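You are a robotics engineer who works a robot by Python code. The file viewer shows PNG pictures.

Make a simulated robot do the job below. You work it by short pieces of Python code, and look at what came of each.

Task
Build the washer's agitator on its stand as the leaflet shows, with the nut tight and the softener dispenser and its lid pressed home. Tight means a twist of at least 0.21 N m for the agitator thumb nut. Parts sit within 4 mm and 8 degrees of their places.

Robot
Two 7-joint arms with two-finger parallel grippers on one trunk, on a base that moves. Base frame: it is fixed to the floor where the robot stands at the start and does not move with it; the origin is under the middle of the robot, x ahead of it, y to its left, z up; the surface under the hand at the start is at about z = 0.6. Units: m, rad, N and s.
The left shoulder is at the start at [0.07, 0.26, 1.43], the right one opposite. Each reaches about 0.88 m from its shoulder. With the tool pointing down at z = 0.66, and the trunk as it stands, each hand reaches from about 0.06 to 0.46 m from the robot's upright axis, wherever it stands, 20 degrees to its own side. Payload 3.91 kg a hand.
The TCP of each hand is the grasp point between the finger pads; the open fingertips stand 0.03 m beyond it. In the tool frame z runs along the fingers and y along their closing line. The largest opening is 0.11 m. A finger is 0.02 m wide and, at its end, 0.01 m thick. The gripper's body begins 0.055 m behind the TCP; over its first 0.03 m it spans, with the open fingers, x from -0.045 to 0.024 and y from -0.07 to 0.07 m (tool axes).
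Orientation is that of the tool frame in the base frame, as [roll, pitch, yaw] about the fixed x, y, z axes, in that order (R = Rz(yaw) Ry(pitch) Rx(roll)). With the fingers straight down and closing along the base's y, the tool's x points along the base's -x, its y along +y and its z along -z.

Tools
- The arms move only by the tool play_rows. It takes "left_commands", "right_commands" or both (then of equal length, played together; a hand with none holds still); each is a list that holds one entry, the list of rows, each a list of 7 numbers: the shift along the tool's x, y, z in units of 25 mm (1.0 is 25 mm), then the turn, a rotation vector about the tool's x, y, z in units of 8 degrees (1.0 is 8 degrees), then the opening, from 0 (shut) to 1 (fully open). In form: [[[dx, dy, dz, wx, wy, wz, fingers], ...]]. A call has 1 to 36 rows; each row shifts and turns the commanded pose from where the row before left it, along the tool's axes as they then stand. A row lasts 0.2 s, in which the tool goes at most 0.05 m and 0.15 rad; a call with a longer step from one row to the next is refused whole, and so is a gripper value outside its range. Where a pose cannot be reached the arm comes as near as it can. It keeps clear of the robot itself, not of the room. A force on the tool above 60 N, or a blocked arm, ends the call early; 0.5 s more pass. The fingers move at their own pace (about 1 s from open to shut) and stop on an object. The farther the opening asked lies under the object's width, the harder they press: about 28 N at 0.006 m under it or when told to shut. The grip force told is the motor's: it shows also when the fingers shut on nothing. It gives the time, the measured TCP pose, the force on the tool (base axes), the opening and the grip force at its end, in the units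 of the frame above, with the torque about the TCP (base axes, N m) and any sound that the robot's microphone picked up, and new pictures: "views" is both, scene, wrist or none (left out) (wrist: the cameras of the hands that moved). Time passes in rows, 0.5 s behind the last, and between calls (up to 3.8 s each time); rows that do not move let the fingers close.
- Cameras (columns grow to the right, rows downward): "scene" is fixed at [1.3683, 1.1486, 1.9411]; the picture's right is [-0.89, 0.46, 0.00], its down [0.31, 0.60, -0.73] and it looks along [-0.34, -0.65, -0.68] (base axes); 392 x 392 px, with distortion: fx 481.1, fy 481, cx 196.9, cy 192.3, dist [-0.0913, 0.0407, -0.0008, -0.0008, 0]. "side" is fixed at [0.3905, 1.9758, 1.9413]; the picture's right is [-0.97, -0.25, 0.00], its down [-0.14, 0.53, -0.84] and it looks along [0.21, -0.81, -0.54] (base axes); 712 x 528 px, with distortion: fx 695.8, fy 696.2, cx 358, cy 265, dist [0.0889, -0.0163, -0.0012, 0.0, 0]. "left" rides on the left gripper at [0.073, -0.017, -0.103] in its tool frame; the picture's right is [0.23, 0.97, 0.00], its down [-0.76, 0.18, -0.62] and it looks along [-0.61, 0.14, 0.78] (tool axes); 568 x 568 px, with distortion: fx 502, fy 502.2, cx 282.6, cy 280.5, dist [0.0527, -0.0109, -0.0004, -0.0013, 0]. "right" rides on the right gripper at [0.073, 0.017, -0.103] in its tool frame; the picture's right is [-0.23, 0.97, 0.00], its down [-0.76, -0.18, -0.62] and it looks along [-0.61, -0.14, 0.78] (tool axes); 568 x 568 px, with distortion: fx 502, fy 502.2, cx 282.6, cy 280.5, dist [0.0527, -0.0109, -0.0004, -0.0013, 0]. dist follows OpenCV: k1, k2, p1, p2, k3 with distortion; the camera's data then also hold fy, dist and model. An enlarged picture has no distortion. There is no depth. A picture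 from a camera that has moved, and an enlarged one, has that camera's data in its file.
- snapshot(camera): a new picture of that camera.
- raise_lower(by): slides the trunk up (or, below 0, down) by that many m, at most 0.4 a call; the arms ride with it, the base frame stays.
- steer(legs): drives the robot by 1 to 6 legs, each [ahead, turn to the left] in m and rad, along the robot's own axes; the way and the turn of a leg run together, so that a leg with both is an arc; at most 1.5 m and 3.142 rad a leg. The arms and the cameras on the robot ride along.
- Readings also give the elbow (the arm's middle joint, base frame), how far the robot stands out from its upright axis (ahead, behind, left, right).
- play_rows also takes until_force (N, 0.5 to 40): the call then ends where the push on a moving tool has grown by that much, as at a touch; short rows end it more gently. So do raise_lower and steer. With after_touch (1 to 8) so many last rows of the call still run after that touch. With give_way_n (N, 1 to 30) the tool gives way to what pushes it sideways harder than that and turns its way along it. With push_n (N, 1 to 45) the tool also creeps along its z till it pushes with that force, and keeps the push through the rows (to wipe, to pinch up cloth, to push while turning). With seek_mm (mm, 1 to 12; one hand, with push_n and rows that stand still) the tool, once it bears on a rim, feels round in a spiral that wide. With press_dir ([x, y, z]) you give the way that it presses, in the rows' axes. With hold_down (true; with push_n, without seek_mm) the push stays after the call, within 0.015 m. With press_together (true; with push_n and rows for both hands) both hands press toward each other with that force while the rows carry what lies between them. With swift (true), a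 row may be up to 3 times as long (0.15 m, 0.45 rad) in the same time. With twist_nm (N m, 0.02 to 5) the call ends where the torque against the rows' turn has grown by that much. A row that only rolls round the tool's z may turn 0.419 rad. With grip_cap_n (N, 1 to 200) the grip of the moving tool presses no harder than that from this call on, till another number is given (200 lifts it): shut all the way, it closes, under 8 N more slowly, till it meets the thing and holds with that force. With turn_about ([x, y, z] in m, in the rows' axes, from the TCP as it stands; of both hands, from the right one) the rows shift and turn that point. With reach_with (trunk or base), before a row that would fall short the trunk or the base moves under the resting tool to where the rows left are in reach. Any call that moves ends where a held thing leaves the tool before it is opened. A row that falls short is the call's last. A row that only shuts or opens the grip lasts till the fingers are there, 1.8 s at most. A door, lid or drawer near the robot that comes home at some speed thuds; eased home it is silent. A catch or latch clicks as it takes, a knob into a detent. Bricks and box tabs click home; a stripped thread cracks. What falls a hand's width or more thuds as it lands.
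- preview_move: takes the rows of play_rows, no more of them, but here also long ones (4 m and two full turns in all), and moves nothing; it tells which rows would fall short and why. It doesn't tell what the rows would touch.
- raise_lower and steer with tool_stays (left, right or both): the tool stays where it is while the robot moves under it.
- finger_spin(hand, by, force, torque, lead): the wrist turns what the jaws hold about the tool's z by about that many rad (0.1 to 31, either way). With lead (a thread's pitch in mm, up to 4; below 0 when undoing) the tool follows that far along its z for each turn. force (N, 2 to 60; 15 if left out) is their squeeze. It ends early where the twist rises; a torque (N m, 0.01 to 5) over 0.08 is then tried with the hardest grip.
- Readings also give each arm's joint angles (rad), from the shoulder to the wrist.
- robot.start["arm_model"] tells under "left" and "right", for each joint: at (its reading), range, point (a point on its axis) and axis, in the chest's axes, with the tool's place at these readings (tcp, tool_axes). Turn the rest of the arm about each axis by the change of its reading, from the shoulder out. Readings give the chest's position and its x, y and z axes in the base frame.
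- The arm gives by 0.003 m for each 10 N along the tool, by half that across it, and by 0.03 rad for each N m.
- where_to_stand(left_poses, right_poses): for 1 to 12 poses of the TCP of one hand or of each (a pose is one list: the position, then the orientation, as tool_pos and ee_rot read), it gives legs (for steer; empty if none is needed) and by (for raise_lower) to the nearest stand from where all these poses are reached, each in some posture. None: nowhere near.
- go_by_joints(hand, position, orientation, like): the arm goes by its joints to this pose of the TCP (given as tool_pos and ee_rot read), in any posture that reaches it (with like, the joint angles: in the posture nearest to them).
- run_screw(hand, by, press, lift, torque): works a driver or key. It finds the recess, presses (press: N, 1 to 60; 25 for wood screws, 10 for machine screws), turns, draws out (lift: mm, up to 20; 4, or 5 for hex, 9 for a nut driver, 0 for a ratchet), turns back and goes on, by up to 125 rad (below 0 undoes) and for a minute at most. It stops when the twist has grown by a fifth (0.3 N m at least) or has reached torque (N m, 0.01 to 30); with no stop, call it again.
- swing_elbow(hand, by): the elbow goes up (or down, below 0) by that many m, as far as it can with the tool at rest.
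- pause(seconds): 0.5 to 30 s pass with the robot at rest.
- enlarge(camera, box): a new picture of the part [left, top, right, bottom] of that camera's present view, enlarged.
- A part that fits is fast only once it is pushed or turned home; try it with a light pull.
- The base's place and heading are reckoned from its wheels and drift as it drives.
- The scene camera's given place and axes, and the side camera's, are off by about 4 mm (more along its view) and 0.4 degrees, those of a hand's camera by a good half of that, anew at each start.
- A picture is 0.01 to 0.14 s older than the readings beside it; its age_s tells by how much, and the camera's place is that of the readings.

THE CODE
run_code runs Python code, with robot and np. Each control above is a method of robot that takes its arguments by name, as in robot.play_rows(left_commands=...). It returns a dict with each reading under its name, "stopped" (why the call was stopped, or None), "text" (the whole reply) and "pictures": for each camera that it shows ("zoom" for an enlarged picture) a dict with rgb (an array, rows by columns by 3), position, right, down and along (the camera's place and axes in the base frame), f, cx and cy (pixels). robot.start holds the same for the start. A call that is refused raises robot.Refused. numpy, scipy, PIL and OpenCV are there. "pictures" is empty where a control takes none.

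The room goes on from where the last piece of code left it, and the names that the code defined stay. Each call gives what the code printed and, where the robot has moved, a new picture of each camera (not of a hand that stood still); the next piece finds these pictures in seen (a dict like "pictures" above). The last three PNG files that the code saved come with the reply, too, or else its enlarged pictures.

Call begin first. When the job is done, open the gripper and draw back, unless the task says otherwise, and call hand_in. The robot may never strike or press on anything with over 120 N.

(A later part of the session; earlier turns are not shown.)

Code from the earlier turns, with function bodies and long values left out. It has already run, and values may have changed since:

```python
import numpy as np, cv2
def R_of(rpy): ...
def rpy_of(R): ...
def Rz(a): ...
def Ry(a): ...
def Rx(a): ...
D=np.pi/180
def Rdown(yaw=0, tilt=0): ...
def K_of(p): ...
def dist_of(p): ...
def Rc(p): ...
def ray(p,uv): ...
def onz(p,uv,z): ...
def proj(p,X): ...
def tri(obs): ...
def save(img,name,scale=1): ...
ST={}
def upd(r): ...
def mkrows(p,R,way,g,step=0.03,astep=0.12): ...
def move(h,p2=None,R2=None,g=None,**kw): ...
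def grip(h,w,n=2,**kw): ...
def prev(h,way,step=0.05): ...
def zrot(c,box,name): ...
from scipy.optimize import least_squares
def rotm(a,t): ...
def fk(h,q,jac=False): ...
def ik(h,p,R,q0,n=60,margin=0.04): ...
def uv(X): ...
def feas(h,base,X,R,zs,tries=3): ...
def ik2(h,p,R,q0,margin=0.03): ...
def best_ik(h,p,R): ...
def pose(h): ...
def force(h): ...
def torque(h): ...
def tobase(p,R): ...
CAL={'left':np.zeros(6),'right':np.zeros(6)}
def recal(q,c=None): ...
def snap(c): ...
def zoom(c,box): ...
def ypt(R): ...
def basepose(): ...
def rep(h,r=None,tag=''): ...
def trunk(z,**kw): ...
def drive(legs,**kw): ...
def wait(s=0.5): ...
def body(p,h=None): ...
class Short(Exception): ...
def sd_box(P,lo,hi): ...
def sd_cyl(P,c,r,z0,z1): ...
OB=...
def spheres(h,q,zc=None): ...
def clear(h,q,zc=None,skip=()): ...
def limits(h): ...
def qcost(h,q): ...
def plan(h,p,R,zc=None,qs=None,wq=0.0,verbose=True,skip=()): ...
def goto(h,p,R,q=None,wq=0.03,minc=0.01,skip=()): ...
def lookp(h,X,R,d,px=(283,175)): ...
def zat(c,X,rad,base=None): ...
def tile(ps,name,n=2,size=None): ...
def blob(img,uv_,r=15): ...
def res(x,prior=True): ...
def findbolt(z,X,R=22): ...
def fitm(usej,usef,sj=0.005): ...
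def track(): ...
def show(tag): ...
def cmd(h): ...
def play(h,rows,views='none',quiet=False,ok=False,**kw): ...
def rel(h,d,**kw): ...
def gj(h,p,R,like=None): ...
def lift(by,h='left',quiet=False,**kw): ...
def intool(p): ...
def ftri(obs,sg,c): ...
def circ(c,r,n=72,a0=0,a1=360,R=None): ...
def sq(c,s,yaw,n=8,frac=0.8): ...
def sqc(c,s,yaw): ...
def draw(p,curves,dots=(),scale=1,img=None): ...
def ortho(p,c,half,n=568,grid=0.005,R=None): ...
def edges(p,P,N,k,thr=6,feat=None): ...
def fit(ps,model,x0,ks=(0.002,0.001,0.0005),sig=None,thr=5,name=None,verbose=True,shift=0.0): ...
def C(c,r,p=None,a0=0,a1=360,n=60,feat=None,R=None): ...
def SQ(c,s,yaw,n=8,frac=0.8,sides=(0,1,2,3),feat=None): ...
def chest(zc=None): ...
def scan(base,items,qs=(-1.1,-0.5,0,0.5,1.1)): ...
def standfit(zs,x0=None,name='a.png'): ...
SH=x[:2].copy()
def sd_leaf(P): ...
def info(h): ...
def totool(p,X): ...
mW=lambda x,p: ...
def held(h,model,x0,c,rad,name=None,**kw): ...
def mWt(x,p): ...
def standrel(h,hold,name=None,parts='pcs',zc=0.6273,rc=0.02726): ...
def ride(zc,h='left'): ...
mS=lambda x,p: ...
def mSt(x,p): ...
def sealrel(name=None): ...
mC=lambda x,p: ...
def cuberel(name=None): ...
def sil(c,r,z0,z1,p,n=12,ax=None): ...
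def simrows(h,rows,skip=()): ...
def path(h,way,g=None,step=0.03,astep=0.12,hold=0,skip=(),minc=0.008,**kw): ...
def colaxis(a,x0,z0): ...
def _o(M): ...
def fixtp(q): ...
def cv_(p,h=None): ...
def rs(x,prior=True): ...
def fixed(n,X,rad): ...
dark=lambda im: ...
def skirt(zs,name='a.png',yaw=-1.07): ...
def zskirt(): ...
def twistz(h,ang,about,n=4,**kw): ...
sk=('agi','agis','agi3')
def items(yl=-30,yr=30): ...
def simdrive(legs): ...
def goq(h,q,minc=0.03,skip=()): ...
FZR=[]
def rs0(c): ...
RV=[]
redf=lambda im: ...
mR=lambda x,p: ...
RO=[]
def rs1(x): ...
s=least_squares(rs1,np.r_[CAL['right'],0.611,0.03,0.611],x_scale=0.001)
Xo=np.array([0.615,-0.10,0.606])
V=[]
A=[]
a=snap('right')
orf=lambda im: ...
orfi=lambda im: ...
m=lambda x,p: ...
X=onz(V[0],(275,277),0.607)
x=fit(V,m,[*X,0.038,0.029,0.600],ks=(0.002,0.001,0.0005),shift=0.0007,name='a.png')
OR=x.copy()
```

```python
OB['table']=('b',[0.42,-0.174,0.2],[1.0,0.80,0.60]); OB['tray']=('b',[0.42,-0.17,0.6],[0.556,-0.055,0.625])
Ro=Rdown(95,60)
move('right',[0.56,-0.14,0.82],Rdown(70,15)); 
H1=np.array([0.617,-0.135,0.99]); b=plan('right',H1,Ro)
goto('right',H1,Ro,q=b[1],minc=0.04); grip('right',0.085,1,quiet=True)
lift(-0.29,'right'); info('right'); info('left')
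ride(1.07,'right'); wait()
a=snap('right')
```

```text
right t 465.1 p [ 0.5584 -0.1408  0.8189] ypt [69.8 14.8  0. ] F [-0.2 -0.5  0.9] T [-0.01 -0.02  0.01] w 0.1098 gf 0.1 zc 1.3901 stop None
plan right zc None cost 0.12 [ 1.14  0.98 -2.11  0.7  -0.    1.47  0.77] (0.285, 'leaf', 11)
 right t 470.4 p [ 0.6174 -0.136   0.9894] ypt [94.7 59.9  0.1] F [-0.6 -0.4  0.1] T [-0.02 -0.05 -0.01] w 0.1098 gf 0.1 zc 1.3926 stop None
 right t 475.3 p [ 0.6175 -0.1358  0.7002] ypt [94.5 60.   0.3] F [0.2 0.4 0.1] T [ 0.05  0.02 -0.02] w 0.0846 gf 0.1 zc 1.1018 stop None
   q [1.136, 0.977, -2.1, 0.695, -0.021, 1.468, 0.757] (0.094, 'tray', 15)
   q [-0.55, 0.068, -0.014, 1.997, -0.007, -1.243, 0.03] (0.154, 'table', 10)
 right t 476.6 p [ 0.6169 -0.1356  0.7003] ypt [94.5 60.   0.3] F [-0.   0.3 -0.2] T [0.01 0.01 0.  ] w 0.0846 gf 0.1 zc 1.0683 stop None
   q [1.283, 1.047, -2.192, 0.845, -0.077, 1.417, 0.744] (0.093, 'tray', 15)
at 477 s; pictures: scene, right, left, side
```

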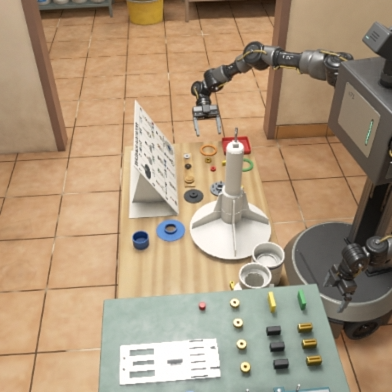

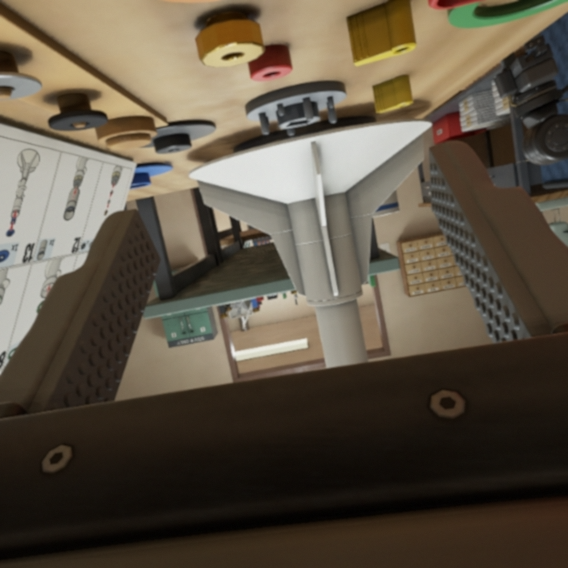

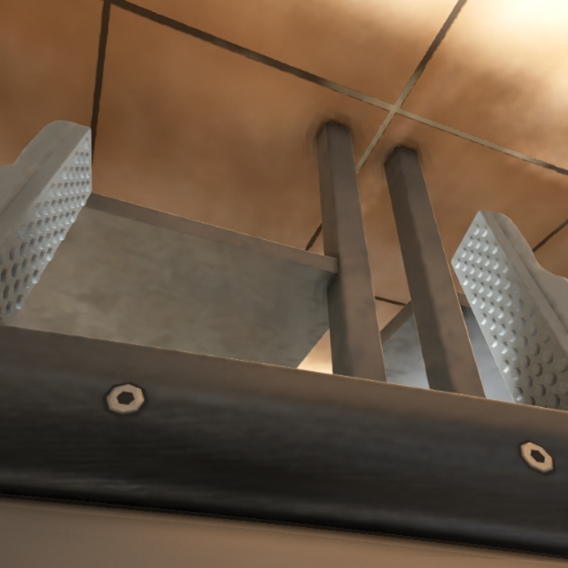

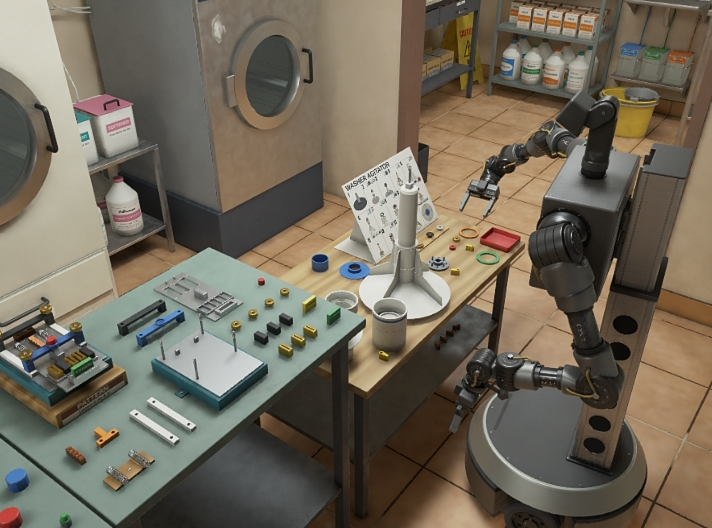

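```python
CORN=np.array([0.01,0,0.03]); fwd=Rz(95*D)[:,0]
def pring(X,zc): return np.array([X[0],X[1],zc])+0.0015*fwd-Ro@CORN
move('right',pring(OR,0.622),Ro,step=0.015,minc=0.0); wait(); info('right')
z=zat('right',[OR[0],OR[1],0.604],0.05)
mO=lambda x,p:[C(x[:3],0.0378,p,100,260,feat=orf),C(x[:3],0.0289,p,-60,60,feat=orfi),C([x[0],x[1],x[2]-0.006],0.0378,p,-75,75,feat=orf),C([x[0],x[1],x[2]-0.006],0.0289,p,130,230,feat=orfi)]
x=fit([z],mO,OR[:3],sig=[0.003,0.003,0.002],ks=(0.002,0.001,0.0005),name='a.png')
print(z['tp']+z['tR']@CORN)
```

```text
right t 478.5 p [ 0.6196 -0.1244  0.647 ] ypt [94.6 60.   0.3] F [ 0.6  0.2 -0.5] T [0.   0.04 0.  ] w 0.0846 gf 0.1 zc 1.0683 stop None
   q [1.075, 0.93, -2.053, 0.641, -0.049, 1.463, 0.723] (0.039, 'tray', 15)
fit [0.61824, -0.10414, 0.60794] n 114 med 0.056 mm inl 0.94
[ 0.6176 -0.1019  0.6214]
at 479 s; pictures: scene, right, side, a.png
```

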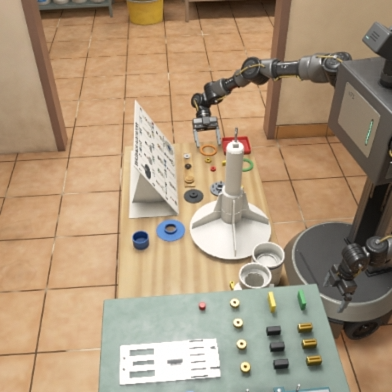

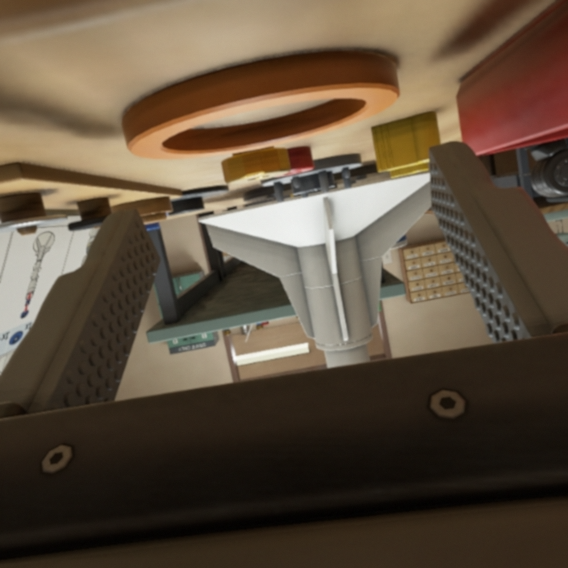

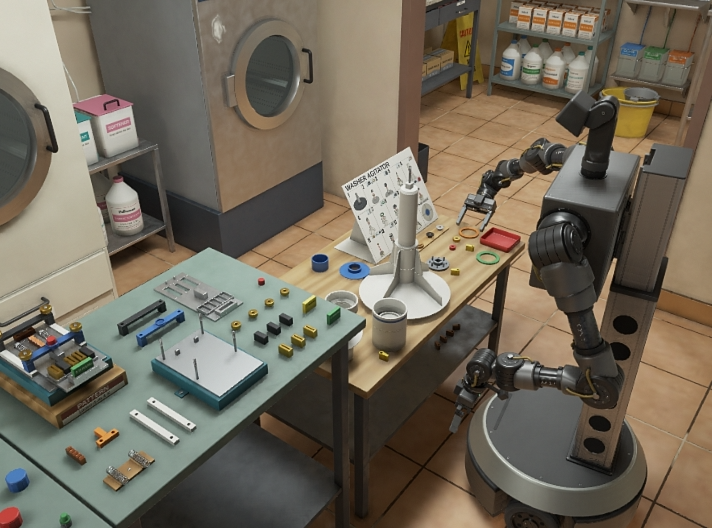

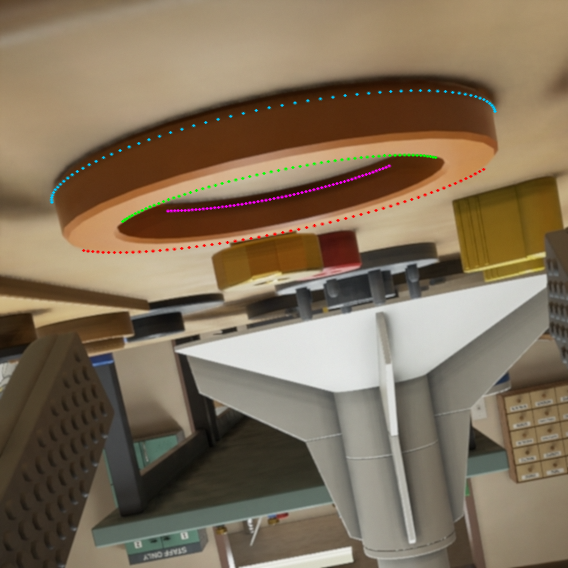

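```python
OR[:3]=x
mO=lambda x,p:[C(x[:3],0.0378,p,100,260,feat=orf),C([x[0],x[1],x[2]-0.007],0.0378,p,-80,80,feat=orf),sil(x,0.0378,x[2]-0.006,x[2]-0.002,p,n=10)]
r=rel('right',[0.0003,0,-0.0195],step=0.003,until_force=3,skip=['table','tray']); wait()
z=zat('right',[OR[0],OR[1],0.604],0.05)
x=fit([z],mO,OR[:3],sig=[0.003,0.003,0.002],ks=(0.002,0.001,0.0005),name='a.png')
c=z['tp']+z['tR']@CORN; print('corner',c,'ring-corner',x-c,totool(z,x))
```

```text
right t 480.9 p [ 0.6184 -0.1229  0.627 ] ypt [94.5 60.   0.3] F [ 0.1  0.9 -0.1] T [ 0.01 -0.04  0.02] w 0.0846 gf 0.1 zc 1.0683 stop None
fit [0.61717, -0.10493, 0.6075] n 59 med 0.054 mm inl 0.92
corner [ 0.6161 -0.1023  0.6018] ring-corner [ 0.001  -0.0026  0.0057] [ 0.0064 -0.0008  0.0248]
at 481 s; pictures: scene, right, side, a.png
```

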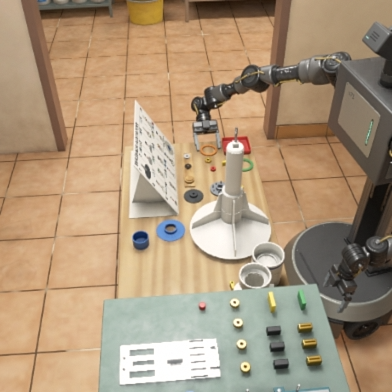

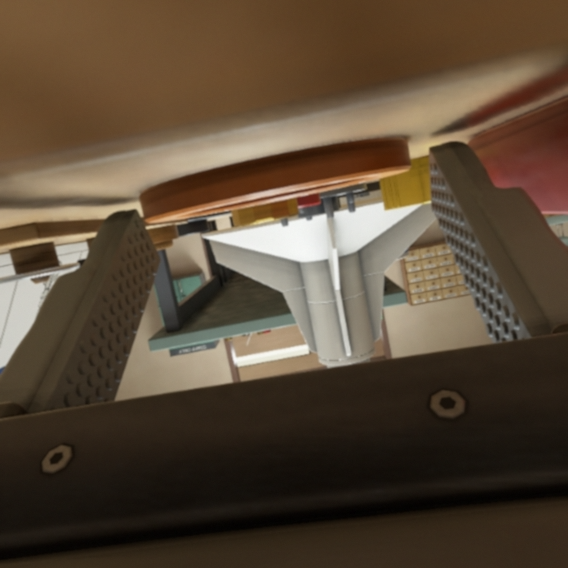

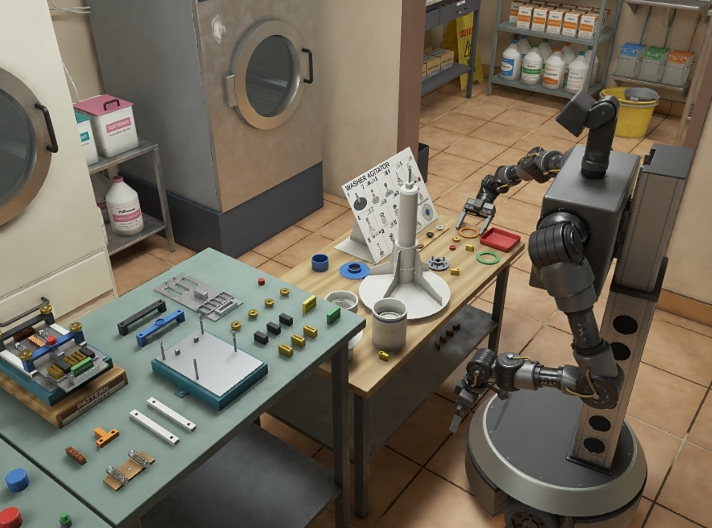

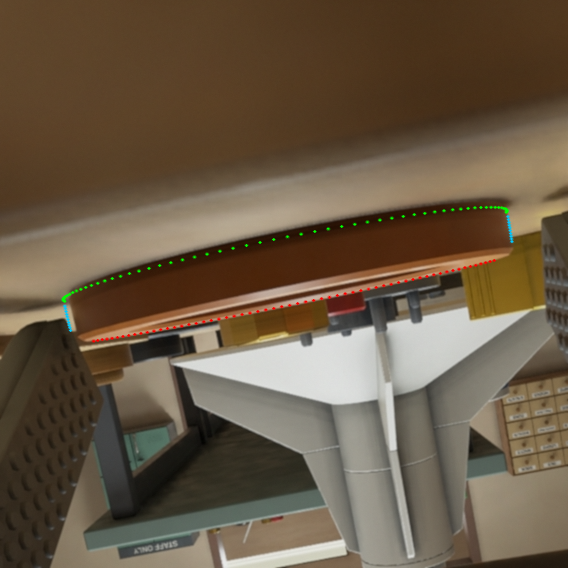

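```python
grip('right',0.069,4)
assert ST['right_finger_force']>10
rel('right',[0,0,0.03],step=0.006,skip=['table','tray']); wait()
z=zat('right',x+[0,0,0.027],0.05)
def mOt(x,p):
    R=Rx(x[3]*D)@Ry(x[4]*D); c=x[:3]; b=c-R[:,2]*0.007
    return [C(c,0.0378,p,110,250,R=R),C(c-R[:,2]*0.0006,0.0378,p,-70,70,R=R),C(b,0.0378,p,-80,80,R=R)]
x2=fit([z],mOt,[*(z['tp']+z['tR']@np.array([0.0064,0,0.0248])),0,0],sig=[0.002,0.002,0.002,3,3],ks=(0.002,0.001,0.0005),name='a.png')
HO=totool(z,x2[:3]); print(HO)
z2=zat('scene',x2[:3],0.1)
```

```text
right t 482.8 p [ 0.6186 -0.1231  0.6267] ypt [94.4 60.   0.3] F [0.  0.  0.6] T [0.   0.04 0.01] w 0.0749 gf 27.6 zc 1.0683 stop None
   > left_mean force: [0.01, -0.16, 0.14]
   > right_mean force: [-0.04, -0.25, 0.5]
 right t 484.2 p [ 0.6184 -0.1229  0.6564] ypt [94.4 60.   0.3] F [0.9 0.  0.1] T [ 0.01  0.03 -0.02] w 0.0749 gf 27.6 zc 1.0683 stop None
fit [0.61802, -0.11191, 0.63756, -1.5985, 0.63016] n 147 med 0.208 mm inl 0.65
[ 0.0107 -0.0003  0.0173]
at 485 s; pictures: scene, right, side, a.png
```

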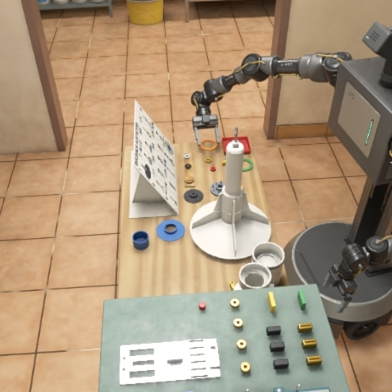

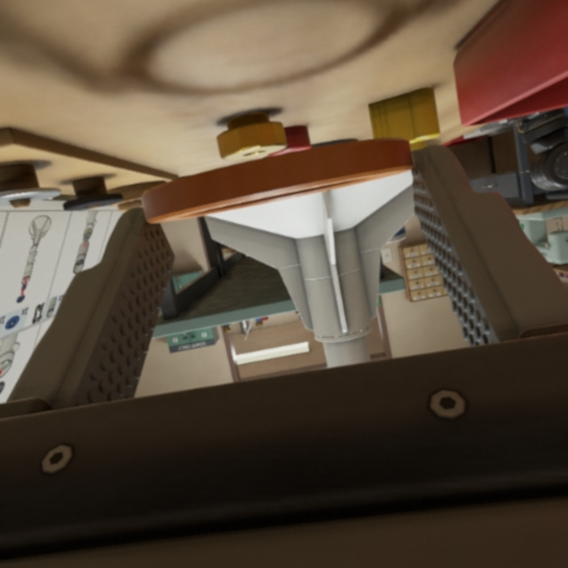

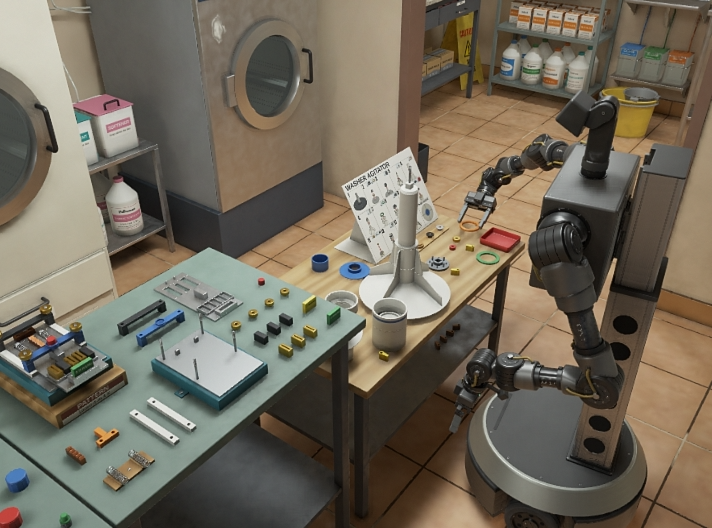

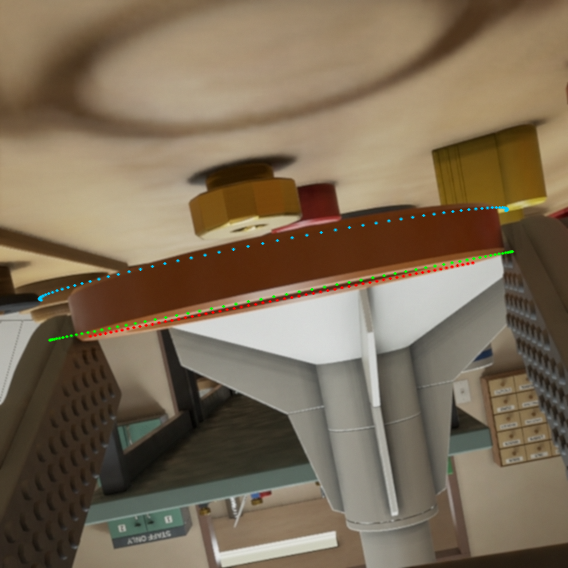

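```python
HO=np.array([0.0064,0,0.0248])
rel('right',[0,0,0.04],step=0.01); lift(0.36,'right'); info('right')
Xt=np.array([*SH,1.03])
R=Rdown(-45,48); p=lookp('left',Xt,R,0.27); print(p)
b=plan('left',p,R); goto('left',p,R,q=b[1],minc=0.04); wait(); a=snap('left')
TV=[zat('left',Xt,0.06,a)]
R=Rdown(-5,48); p=lookp('left',Xt,R,0.27); move('left',p,R); info('left'); wait(); TV.append(zat('left',Xt,0.06))
tile(TV,'a.png')
for y in (40,60,80):
    for zz in (1.10,0.83): plan('right',[*SH,zz],Rdown(y,60),wq=0.02,skip=sk)
```

```text
right t 486.0 p [ 0.6195 -0.1248  0.6951] ypt [94.4 60.   0.3] F [ 0.3  0.6 -0.8] T [-0.    0.01 -0.05] w 0.0749 gf 27.8 zc 1.0683 stop None
 right t 490.9 p [ 0.6188 -0.1223  1.0556] ypt [94.5 60.   0.3] F [-0.2 -0.5 -0.2] T [ 0.03 -0.01  0.03] w 0.0749 gf 27.5 zc 1.4278 stop None
   q [1.279, 1.038, -2.19, 0.874, -0.047, 1.382, 0.775] (0.339, 'leaf', 11)
[0.4938 0.4601 1.0887]
plan left zc None cost 0.14 [ 1.28  0.7  -1.86  2.12 -0.31 -0.59  1.5 ] (0.159, 'agis', 12)
 left t 495.0 p [0.4934 0.4606 1.0889] ypt [-45.3  48.3   0.1] F [ 0.5 -0.3 -0.4] T [0.02 0.01 0.  ] w 0.1099 gf 0.0 zc 1.4283 stop None
 left t 498.0 p [0.4731 0.3988 1.0879] ypt [-17.3  48.   -0.4] F [ 0.3  0.  -0.2] T [-0.01  0.02  0.01] w 0.1099 gf 0.0 zc 1.427 stop None
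   > left hand out of reach, approached as far as the arm can: row 5 (row 5: joint 5, 7 at its end (1 is at the shoulder); short by 0.013 m and 0.105 rad)
Traceback (most recent call last):
  File "code96", line 8, in <module>
    R=Rdown(-5,48); p=lookp('left',Xt,R,0.27); move('left',p,R); info('left'); wait(); TV.append(zat('left',Xt,0.06))
                                               ~~~~^^^^^^^^^^^^
Short: fell short
at 498 s; pictures: scene, right, left, side, 715_zoom.png
```

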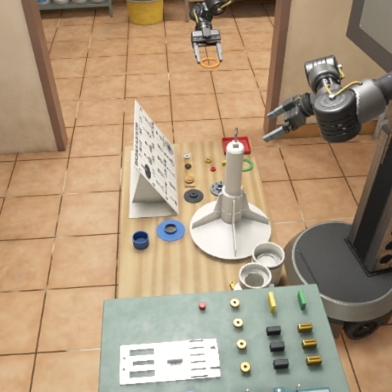

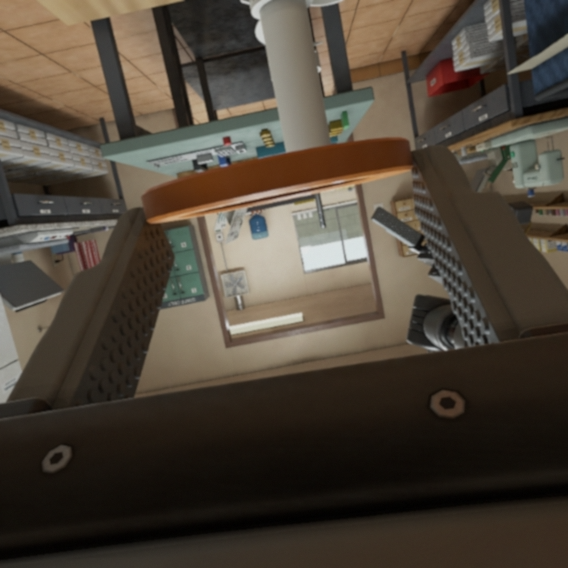

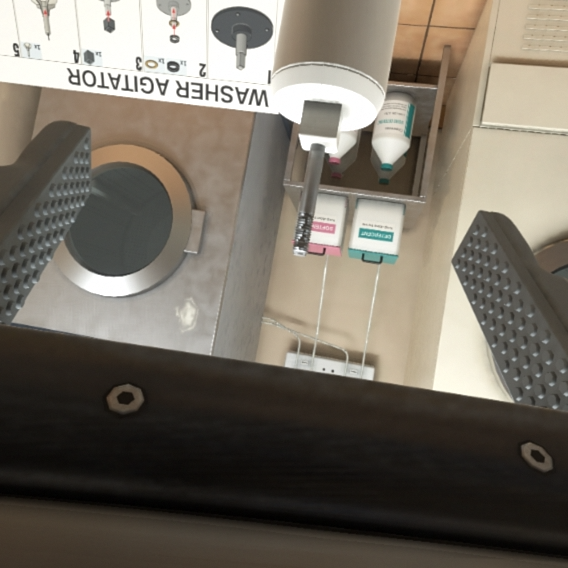

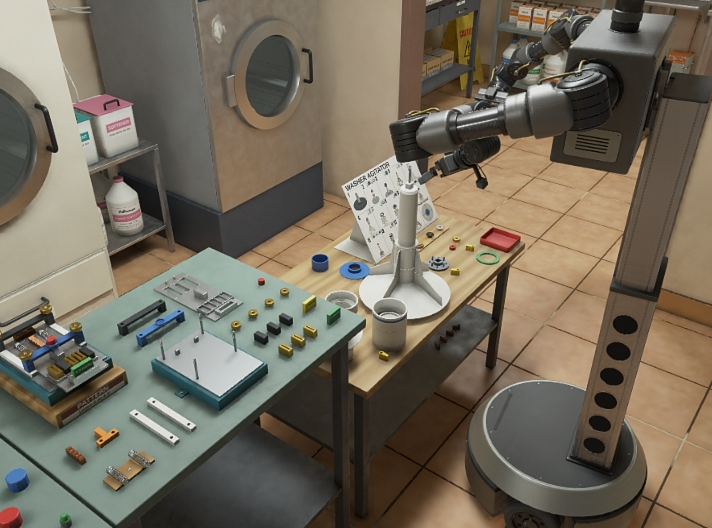

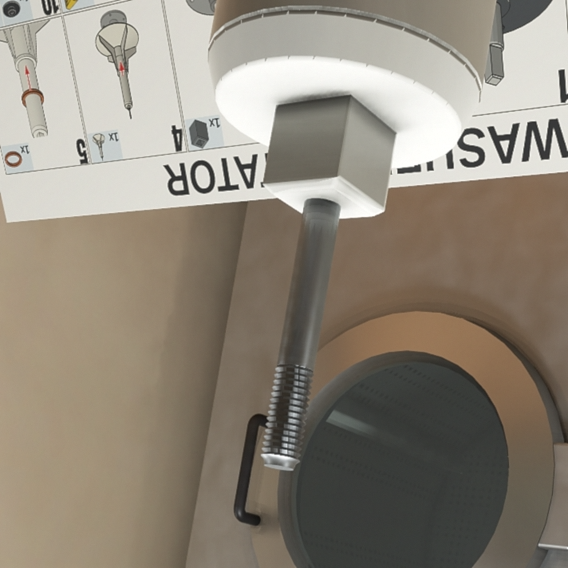

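```python
wait(); TV.append(zat('left',Xt,0.06)); TV.append(zat('right',Xt,0.06))
R=Rdown(-55,48); move('left',lookp('left',Xt,R,0.30),R); info('left'); wait(); TV.append(zat('left',Xt,0.06))
tile(TV,'a.png')
for y in (40,60,80):
    for zz in (1.10,0.83): plan('right',[*SH,zz],Rdown(y,60),wq=0.02,skip=sk)
```

```text
left t 500.4 p [0.4901 0.4998 1.0982] ypt [-55.   47.7   0.3] F [ 0.2 -0.9  0.9] T [-0.01  0.02 -0.01] w 0.1099 gf 0.1 zc 1.4274 stop None
   q [1.223, 0.84, -1.684, 2.082, -0.464, -0.312, 1.328] (0.191, 'agis', 12)
plan right zc None cost 0.21 [ 0.79  0.45 -1.31  1.92 -0.06 -1.    1.1 ] (0.4, 'agi2', 18)
plan right zc None cost 0.15 [ 0.45  0.16 -1.29  0.99  0.3  -0.23  0.74] (0.13, 'agi2', 18)
plan right zc None cost 0.17 [ 1.25  0.53 -1.87  1.85 -0.02 -0.54  1.41] (0.4, 'agi2', 18)
plan right zc None cost 0.10 [ 0.59  0.23 -1.42  0.92  0.06  0.06  0.78] (0.13, 'agi2', 18)
plan right zc None cost 0.12 [ 1.31  0.54 -1.89  1.7  -0.1  -0.07  1.29] (0.4, 'agi2', 18)
plan right zc None cost 0.10 [ 0.76  0.16 -1.71  0.66 -0.    0.47  0.87] (0.13, 'agi2', 18)
at 501 s; pictures: scene, left, side, a.png
```

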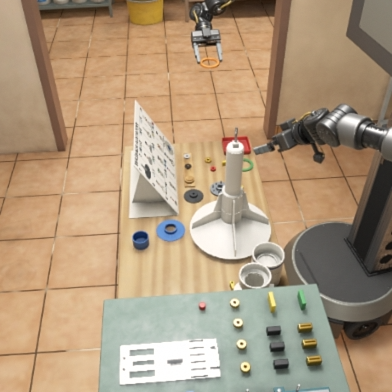

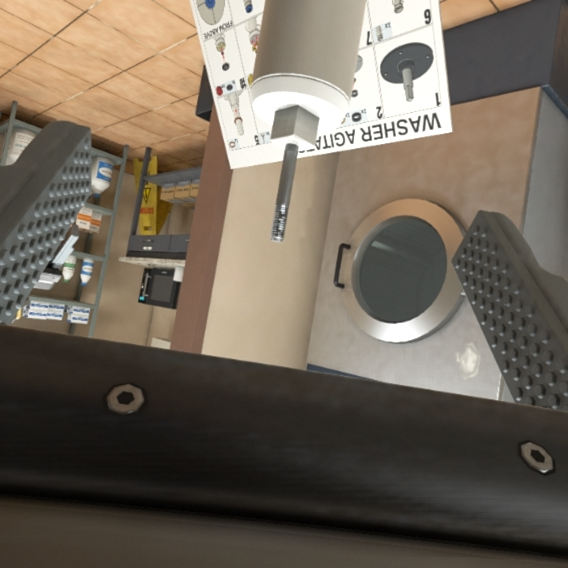

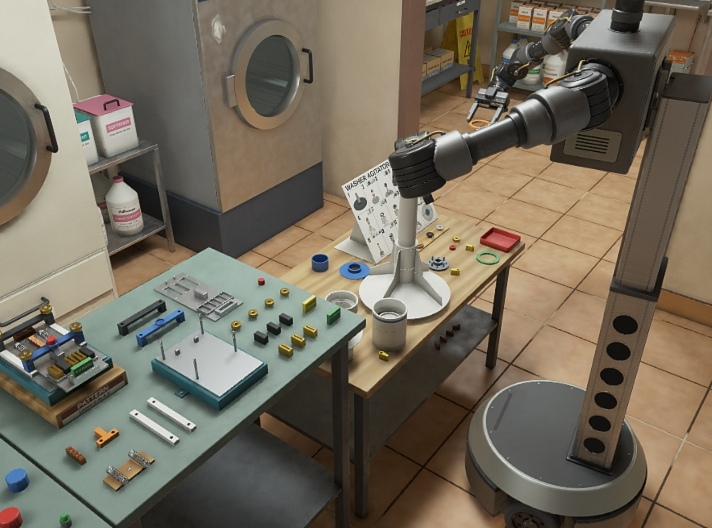

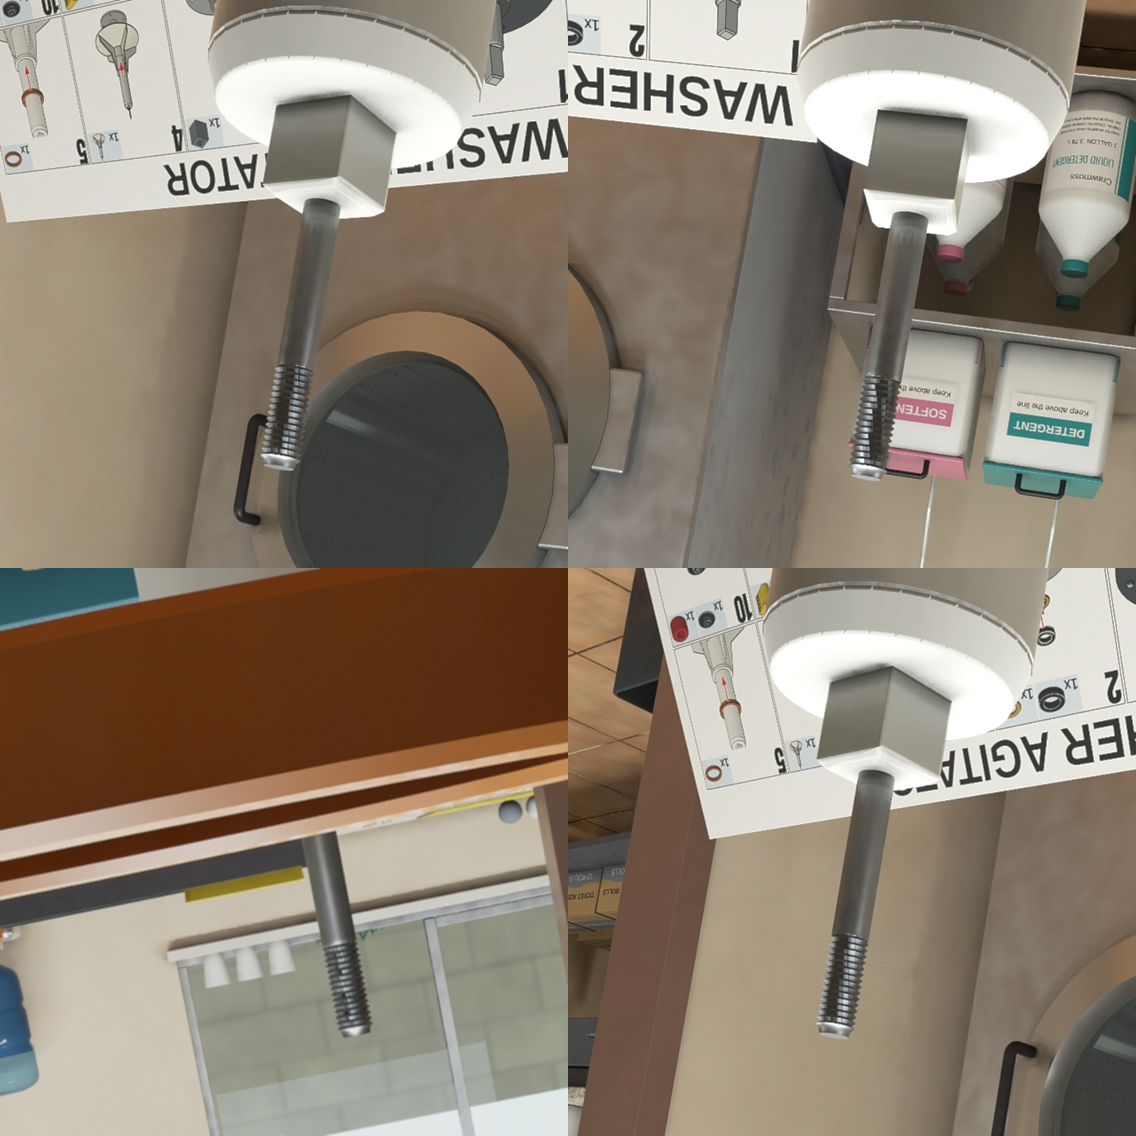

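```python
print(tri([(TV[0],(279,467)),(TV[1],(867-568,476)),(TV[3],(834-568,1035-568))]))
TIP,_=tri([(TV[0],(279,467)),(TV[1],(867-568,476)),(TV[2],(357,1036-568)),(TV[3],(834-568,1035-568))]); print(TIP,_)
print(tri([(TV[0],(321,205)),(TV[1],(909-568,217)),(TV[3],(877-568,776-568))]))
k=[tri([(TV[0],(278,105)),(TV[1],(877-568,111)),(TV[3],(832-568,681-568))])[0],tri([(TV[0],(351,95)),(TV[1],(967-568,119)),(TV[3],(892-568,666-568))])[0]]; print(k,np.degrees(np.arctan2(*(k[1]-k[0])[[1,0]]))-90)
SH0=SH.copy(); SH=TIP[:2].copy()
OB.update({'agi':('c',SH,0.028,0.6,0.996),'agis':('c',SH,0.012,0.6,1.068),'agi2':('c',SH,0.15,0.6,0.665),'agi3':('c',SH,0.05,0.6,0.807)})
Rr=Rdown(60,60)
rel('right',[0,0,0.05])
path('right',[(np.array([0.60,0.15,1.125]),Rdown(75,60)),(np.array([*SH,1.095])-Rr@HO,Rr)],step=0.02); info('right'); wait()
zl=zat('left',[*SH,1.06],0.075); zr=zat('right',[*SH,1.06],0.06); tile([zl,zr],'a.png')
```

```text
(array([0.5892, 0.3851, 1.0709]), [0.0005, 0.0001, 0.0003])
[0.5872 0.3862 1.0714] [0.0009, 0.0008, 0.0009, 0.0006]
(array([0.5895, 0.3845, 1.0167]), [0.0005, 0.0, 0.0005])
[array([0.581 , 0.3758, 0.9985]), array([0.5803, 0.394 , 0.999 ])] 2.079061865532637
 right t 501.9 p [ 0.6199 -0.1221  1.1046] ypt [94.4 60.   0.3] F [ 0.7  0.2 -0.2] T [-0.02  0.    0.01] w 0.0749 gf 27.7 zc 1.4274 stop None
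 right t 507.6 p [0.5773 0.3702 1.1136] ypt [60.2 59.8  0.1] F [ 0.3  1.1 -0.2] T [ 0.02 -0.    0.03] w 0.0749 gf 27.2 zc 1.4279 stop None
   q [1.299, 0.543, -1.915, 1.936, -0.01, -0.597, 1.44] (0.086, 'agis', 13)
at 508 s; pictures: scene, right, side, a.png
```

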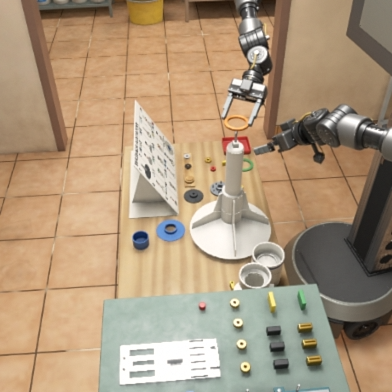

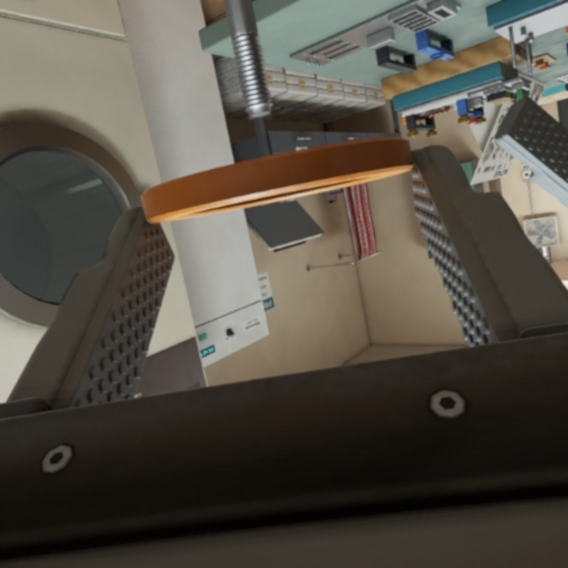

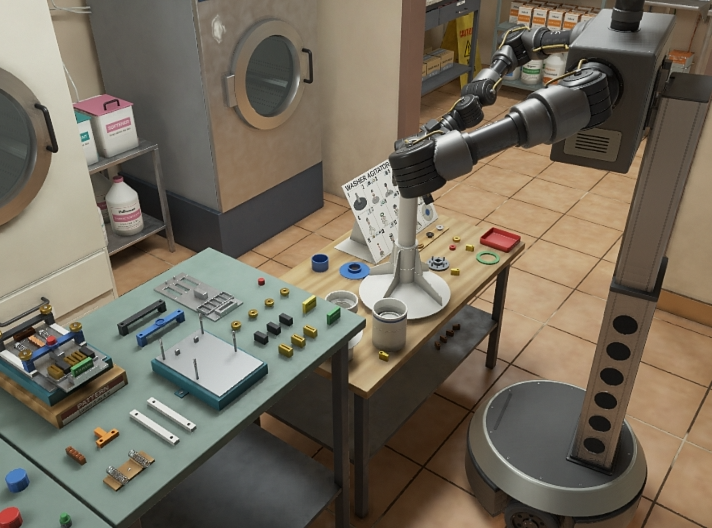

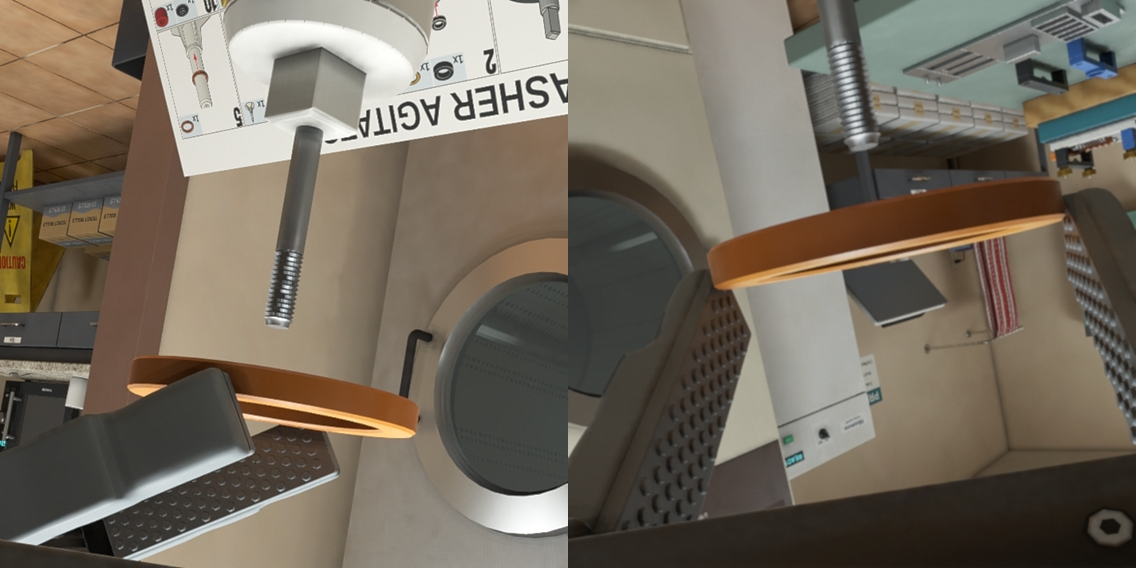

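```python
r=rel('right',[0,0,-0.072],step=0.005,until_force=3,skip=sk); wait(); assert not r['stopped']
def lat(p,X):
    d=(np.array([*SH,0])-p['position'])[:2]; d/=np.linalg.norm(d); l=np.array([-d[1],d[0]]); return l,l@np.array(X[:2])
def ringrel(zc0,zc1,name='a.png'):
    X=pose('right')[0]+pose('right')[1]@HO; O=[];ims=[]
    for h in('left','right'):
        z=zat(h,X-[0,0,0.012],0.055)
        xr=fit([z],lambda x,p:[sil([x[0],x[1],X[2]],0.0378,X[2]-0.0055,X[2]-0.002,p,n=10)],X[:2],sig=[0.003,0.003],ks=(0.004,0.002,0.0007),verbose=False); im=fit.ims[0]
        mc=lambda x,p:[sil([x[0],x[1],1],0.0275,zc0,zc1,p,n=15)]
        xc=fit([z],mc,SH,sig=[0.003,0.003],ks=(0.004,0.002,0.0007),verbose=False); ims.append(draw(z,[mc(xc,z)[0][0]],img=im))
        l,a1=lat(z,xr); l,a2=lat(z,xc); O.append((l,a2-a1)); print(h,xr,xc,round((a2-a1)*1000,2))
    e=np.linalg.solve([o[0] for o in O],[o[1] for o in O]); print('move by',e*1000,'z',X[2]); tile(ims,name); return e
e=ringrel(0.982,0.991)
```

```text
right t 511.7 p [0.5772 0.3707 1.0402] ypt [60.1 59.8  0.1] F [ 0.  -0.3  0.2] T [ 0.01 -0.02  0.  ] w 0.0749 gf 26.9 zc 1.4276 stop None
left [0.5812 0.3912] [0.586  0.3882] 1.53
right [0.5865 0.3892] [0.5856 0.3856] -1.42
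move by [1.9185 0.157 ] z 1.0218808911023118
at 512 s; pictures: scene, right, side, a.png
```

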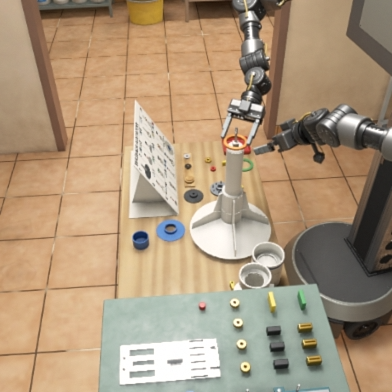

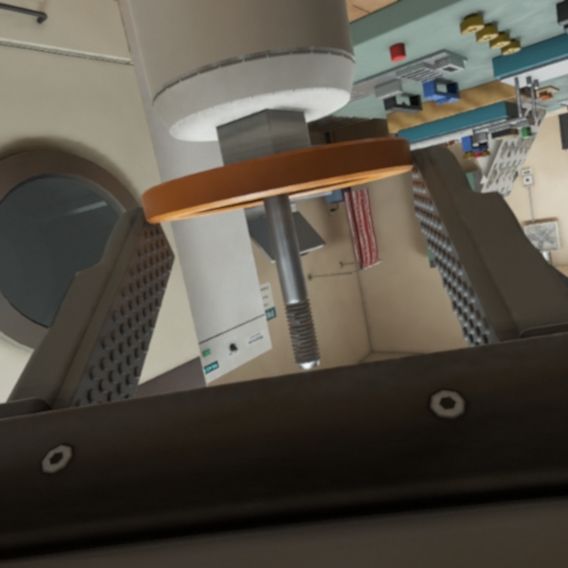

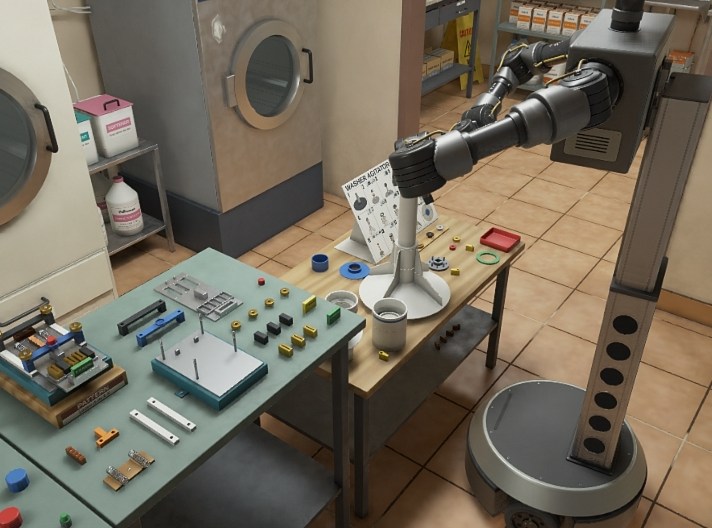

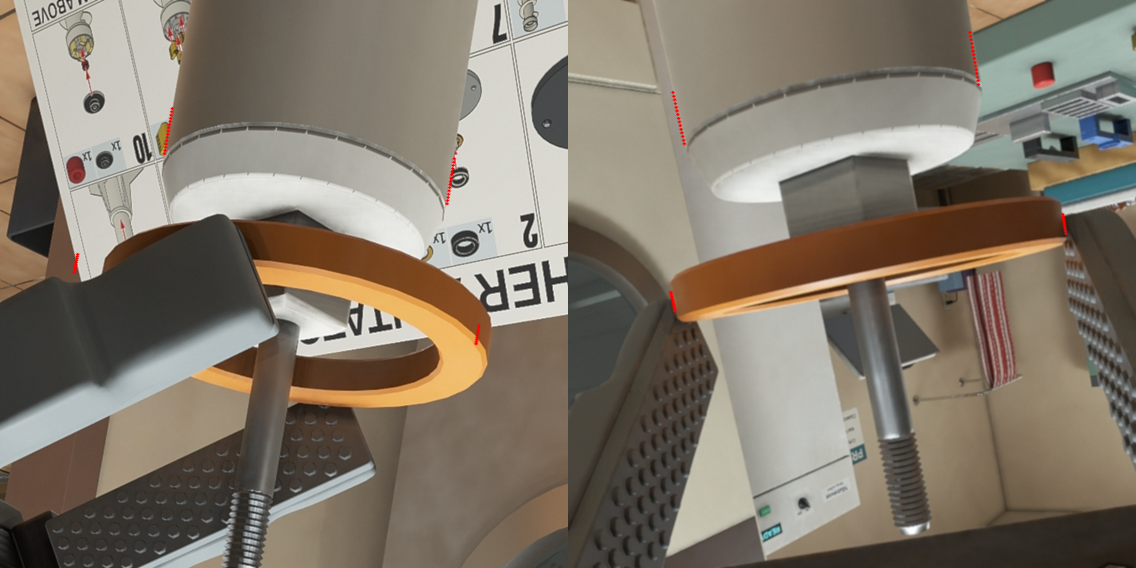

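```python
rel('right',[-0.0005,-0.0028,-0.006],step=0.003,skip=sk)
r=rel('right',[0,0,-0.04],step=0.004,until_force=3,skip=sk); wait()
X=pose('right')[0]+pose('right')[1]@HO; print(X)
tile([zat('left',X,0.055),zat('right',X,0.055)],'a.png')
```

```text
right t 513.0 p [0.5758 0.3689 1.0343] ypt [60.3 59.8  0.1] F [ 0.3 -0.1  0. ] T [-0.03 -0.06  0.  ] w 0.0749 gf 27.3 zc 1.4276 stop None
 right t 515.4 p [0.5782 0.3668 0.9945] ypt [60.1 59.8  0.3] F [ 0.5  0.6 -0.9] T [-0.03  0.02 -0.01] w 0.0749 gf 27.3 zc 1.4277 stop None
[0.5872 0.3826 0.9764]
at 516 s; pictures: scene, right, side, a.png
```

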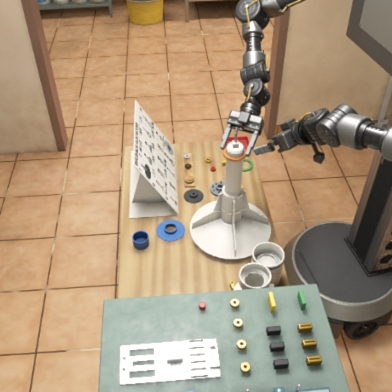

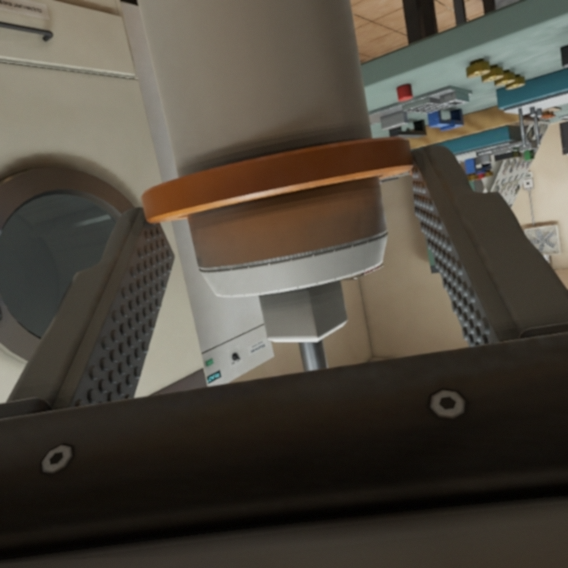

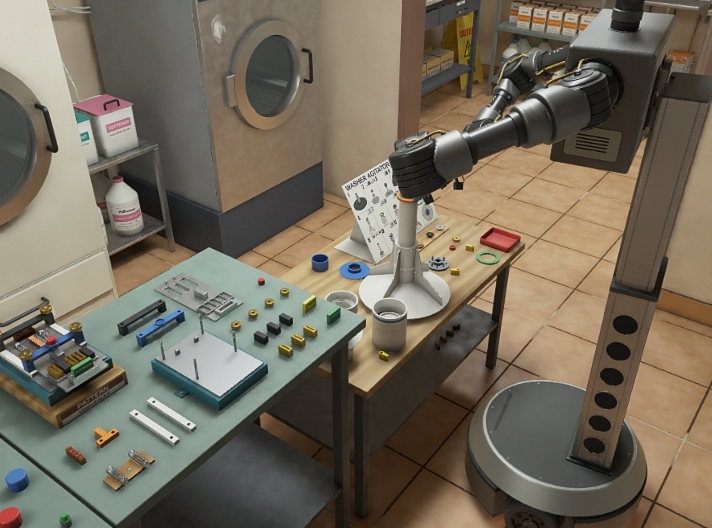

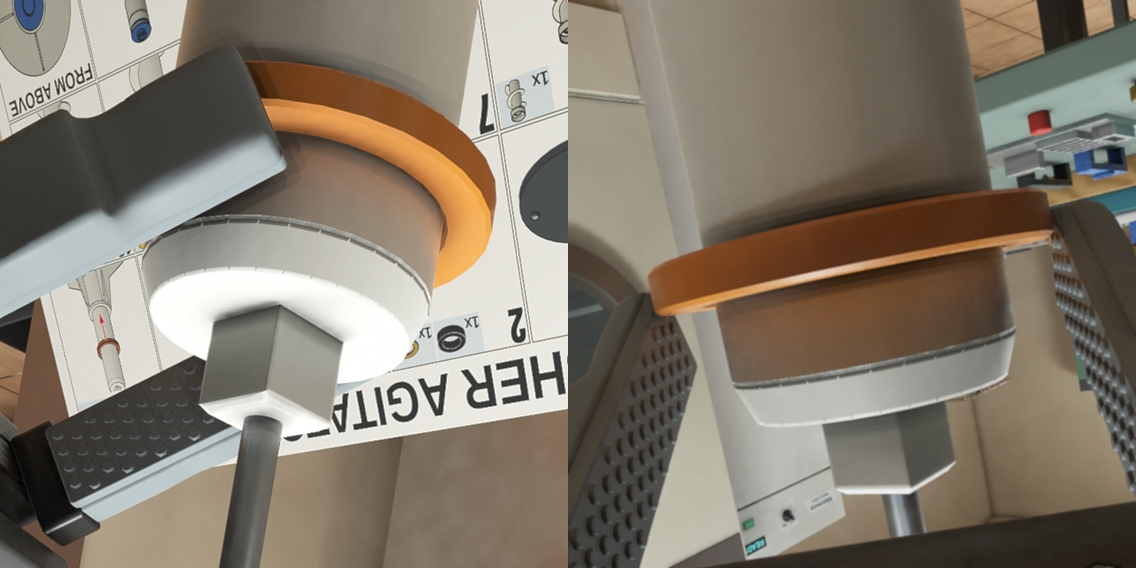

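```python
r=rel('right',[-0.0007,0.001,0.812-X[2]],step=0.005,until_force=4,skip=sk); wait(); info('right')
X=pose('right')[0]+pose('right')[1]@HO; print(X)
tile([zat('side',X,0.1),zat('right',X,0.055)],'a.png',size=568)
```

```text
right t 523.1 p [0.5779 0.3683 0.8355] ypt [59.5 59.9  0.3] F [-0.2 -0.6 -0.2] T [ 0.05 -0.03 -0.02] w 0.0749 gf 27.2 zc 1.4299 stop stopped in row 33 (right hand): the force on the tool changed by as much as was asked; the commanded pose now lies on the row's line, as far along as the tool got
   > stopped in row 33 (right hand): the force on the tool changed by as much as was asked; the commanded pose now lies on the row's line, as far along as the tool got
   q [0.771, 0.248, -1.986, 1.009, 0.389, -0.086, 1.206] (0.021, 'agi', 12)
[0.5862 0.3848 0.8178]
at 524 s; pictures: scene, right, side, a.png
```

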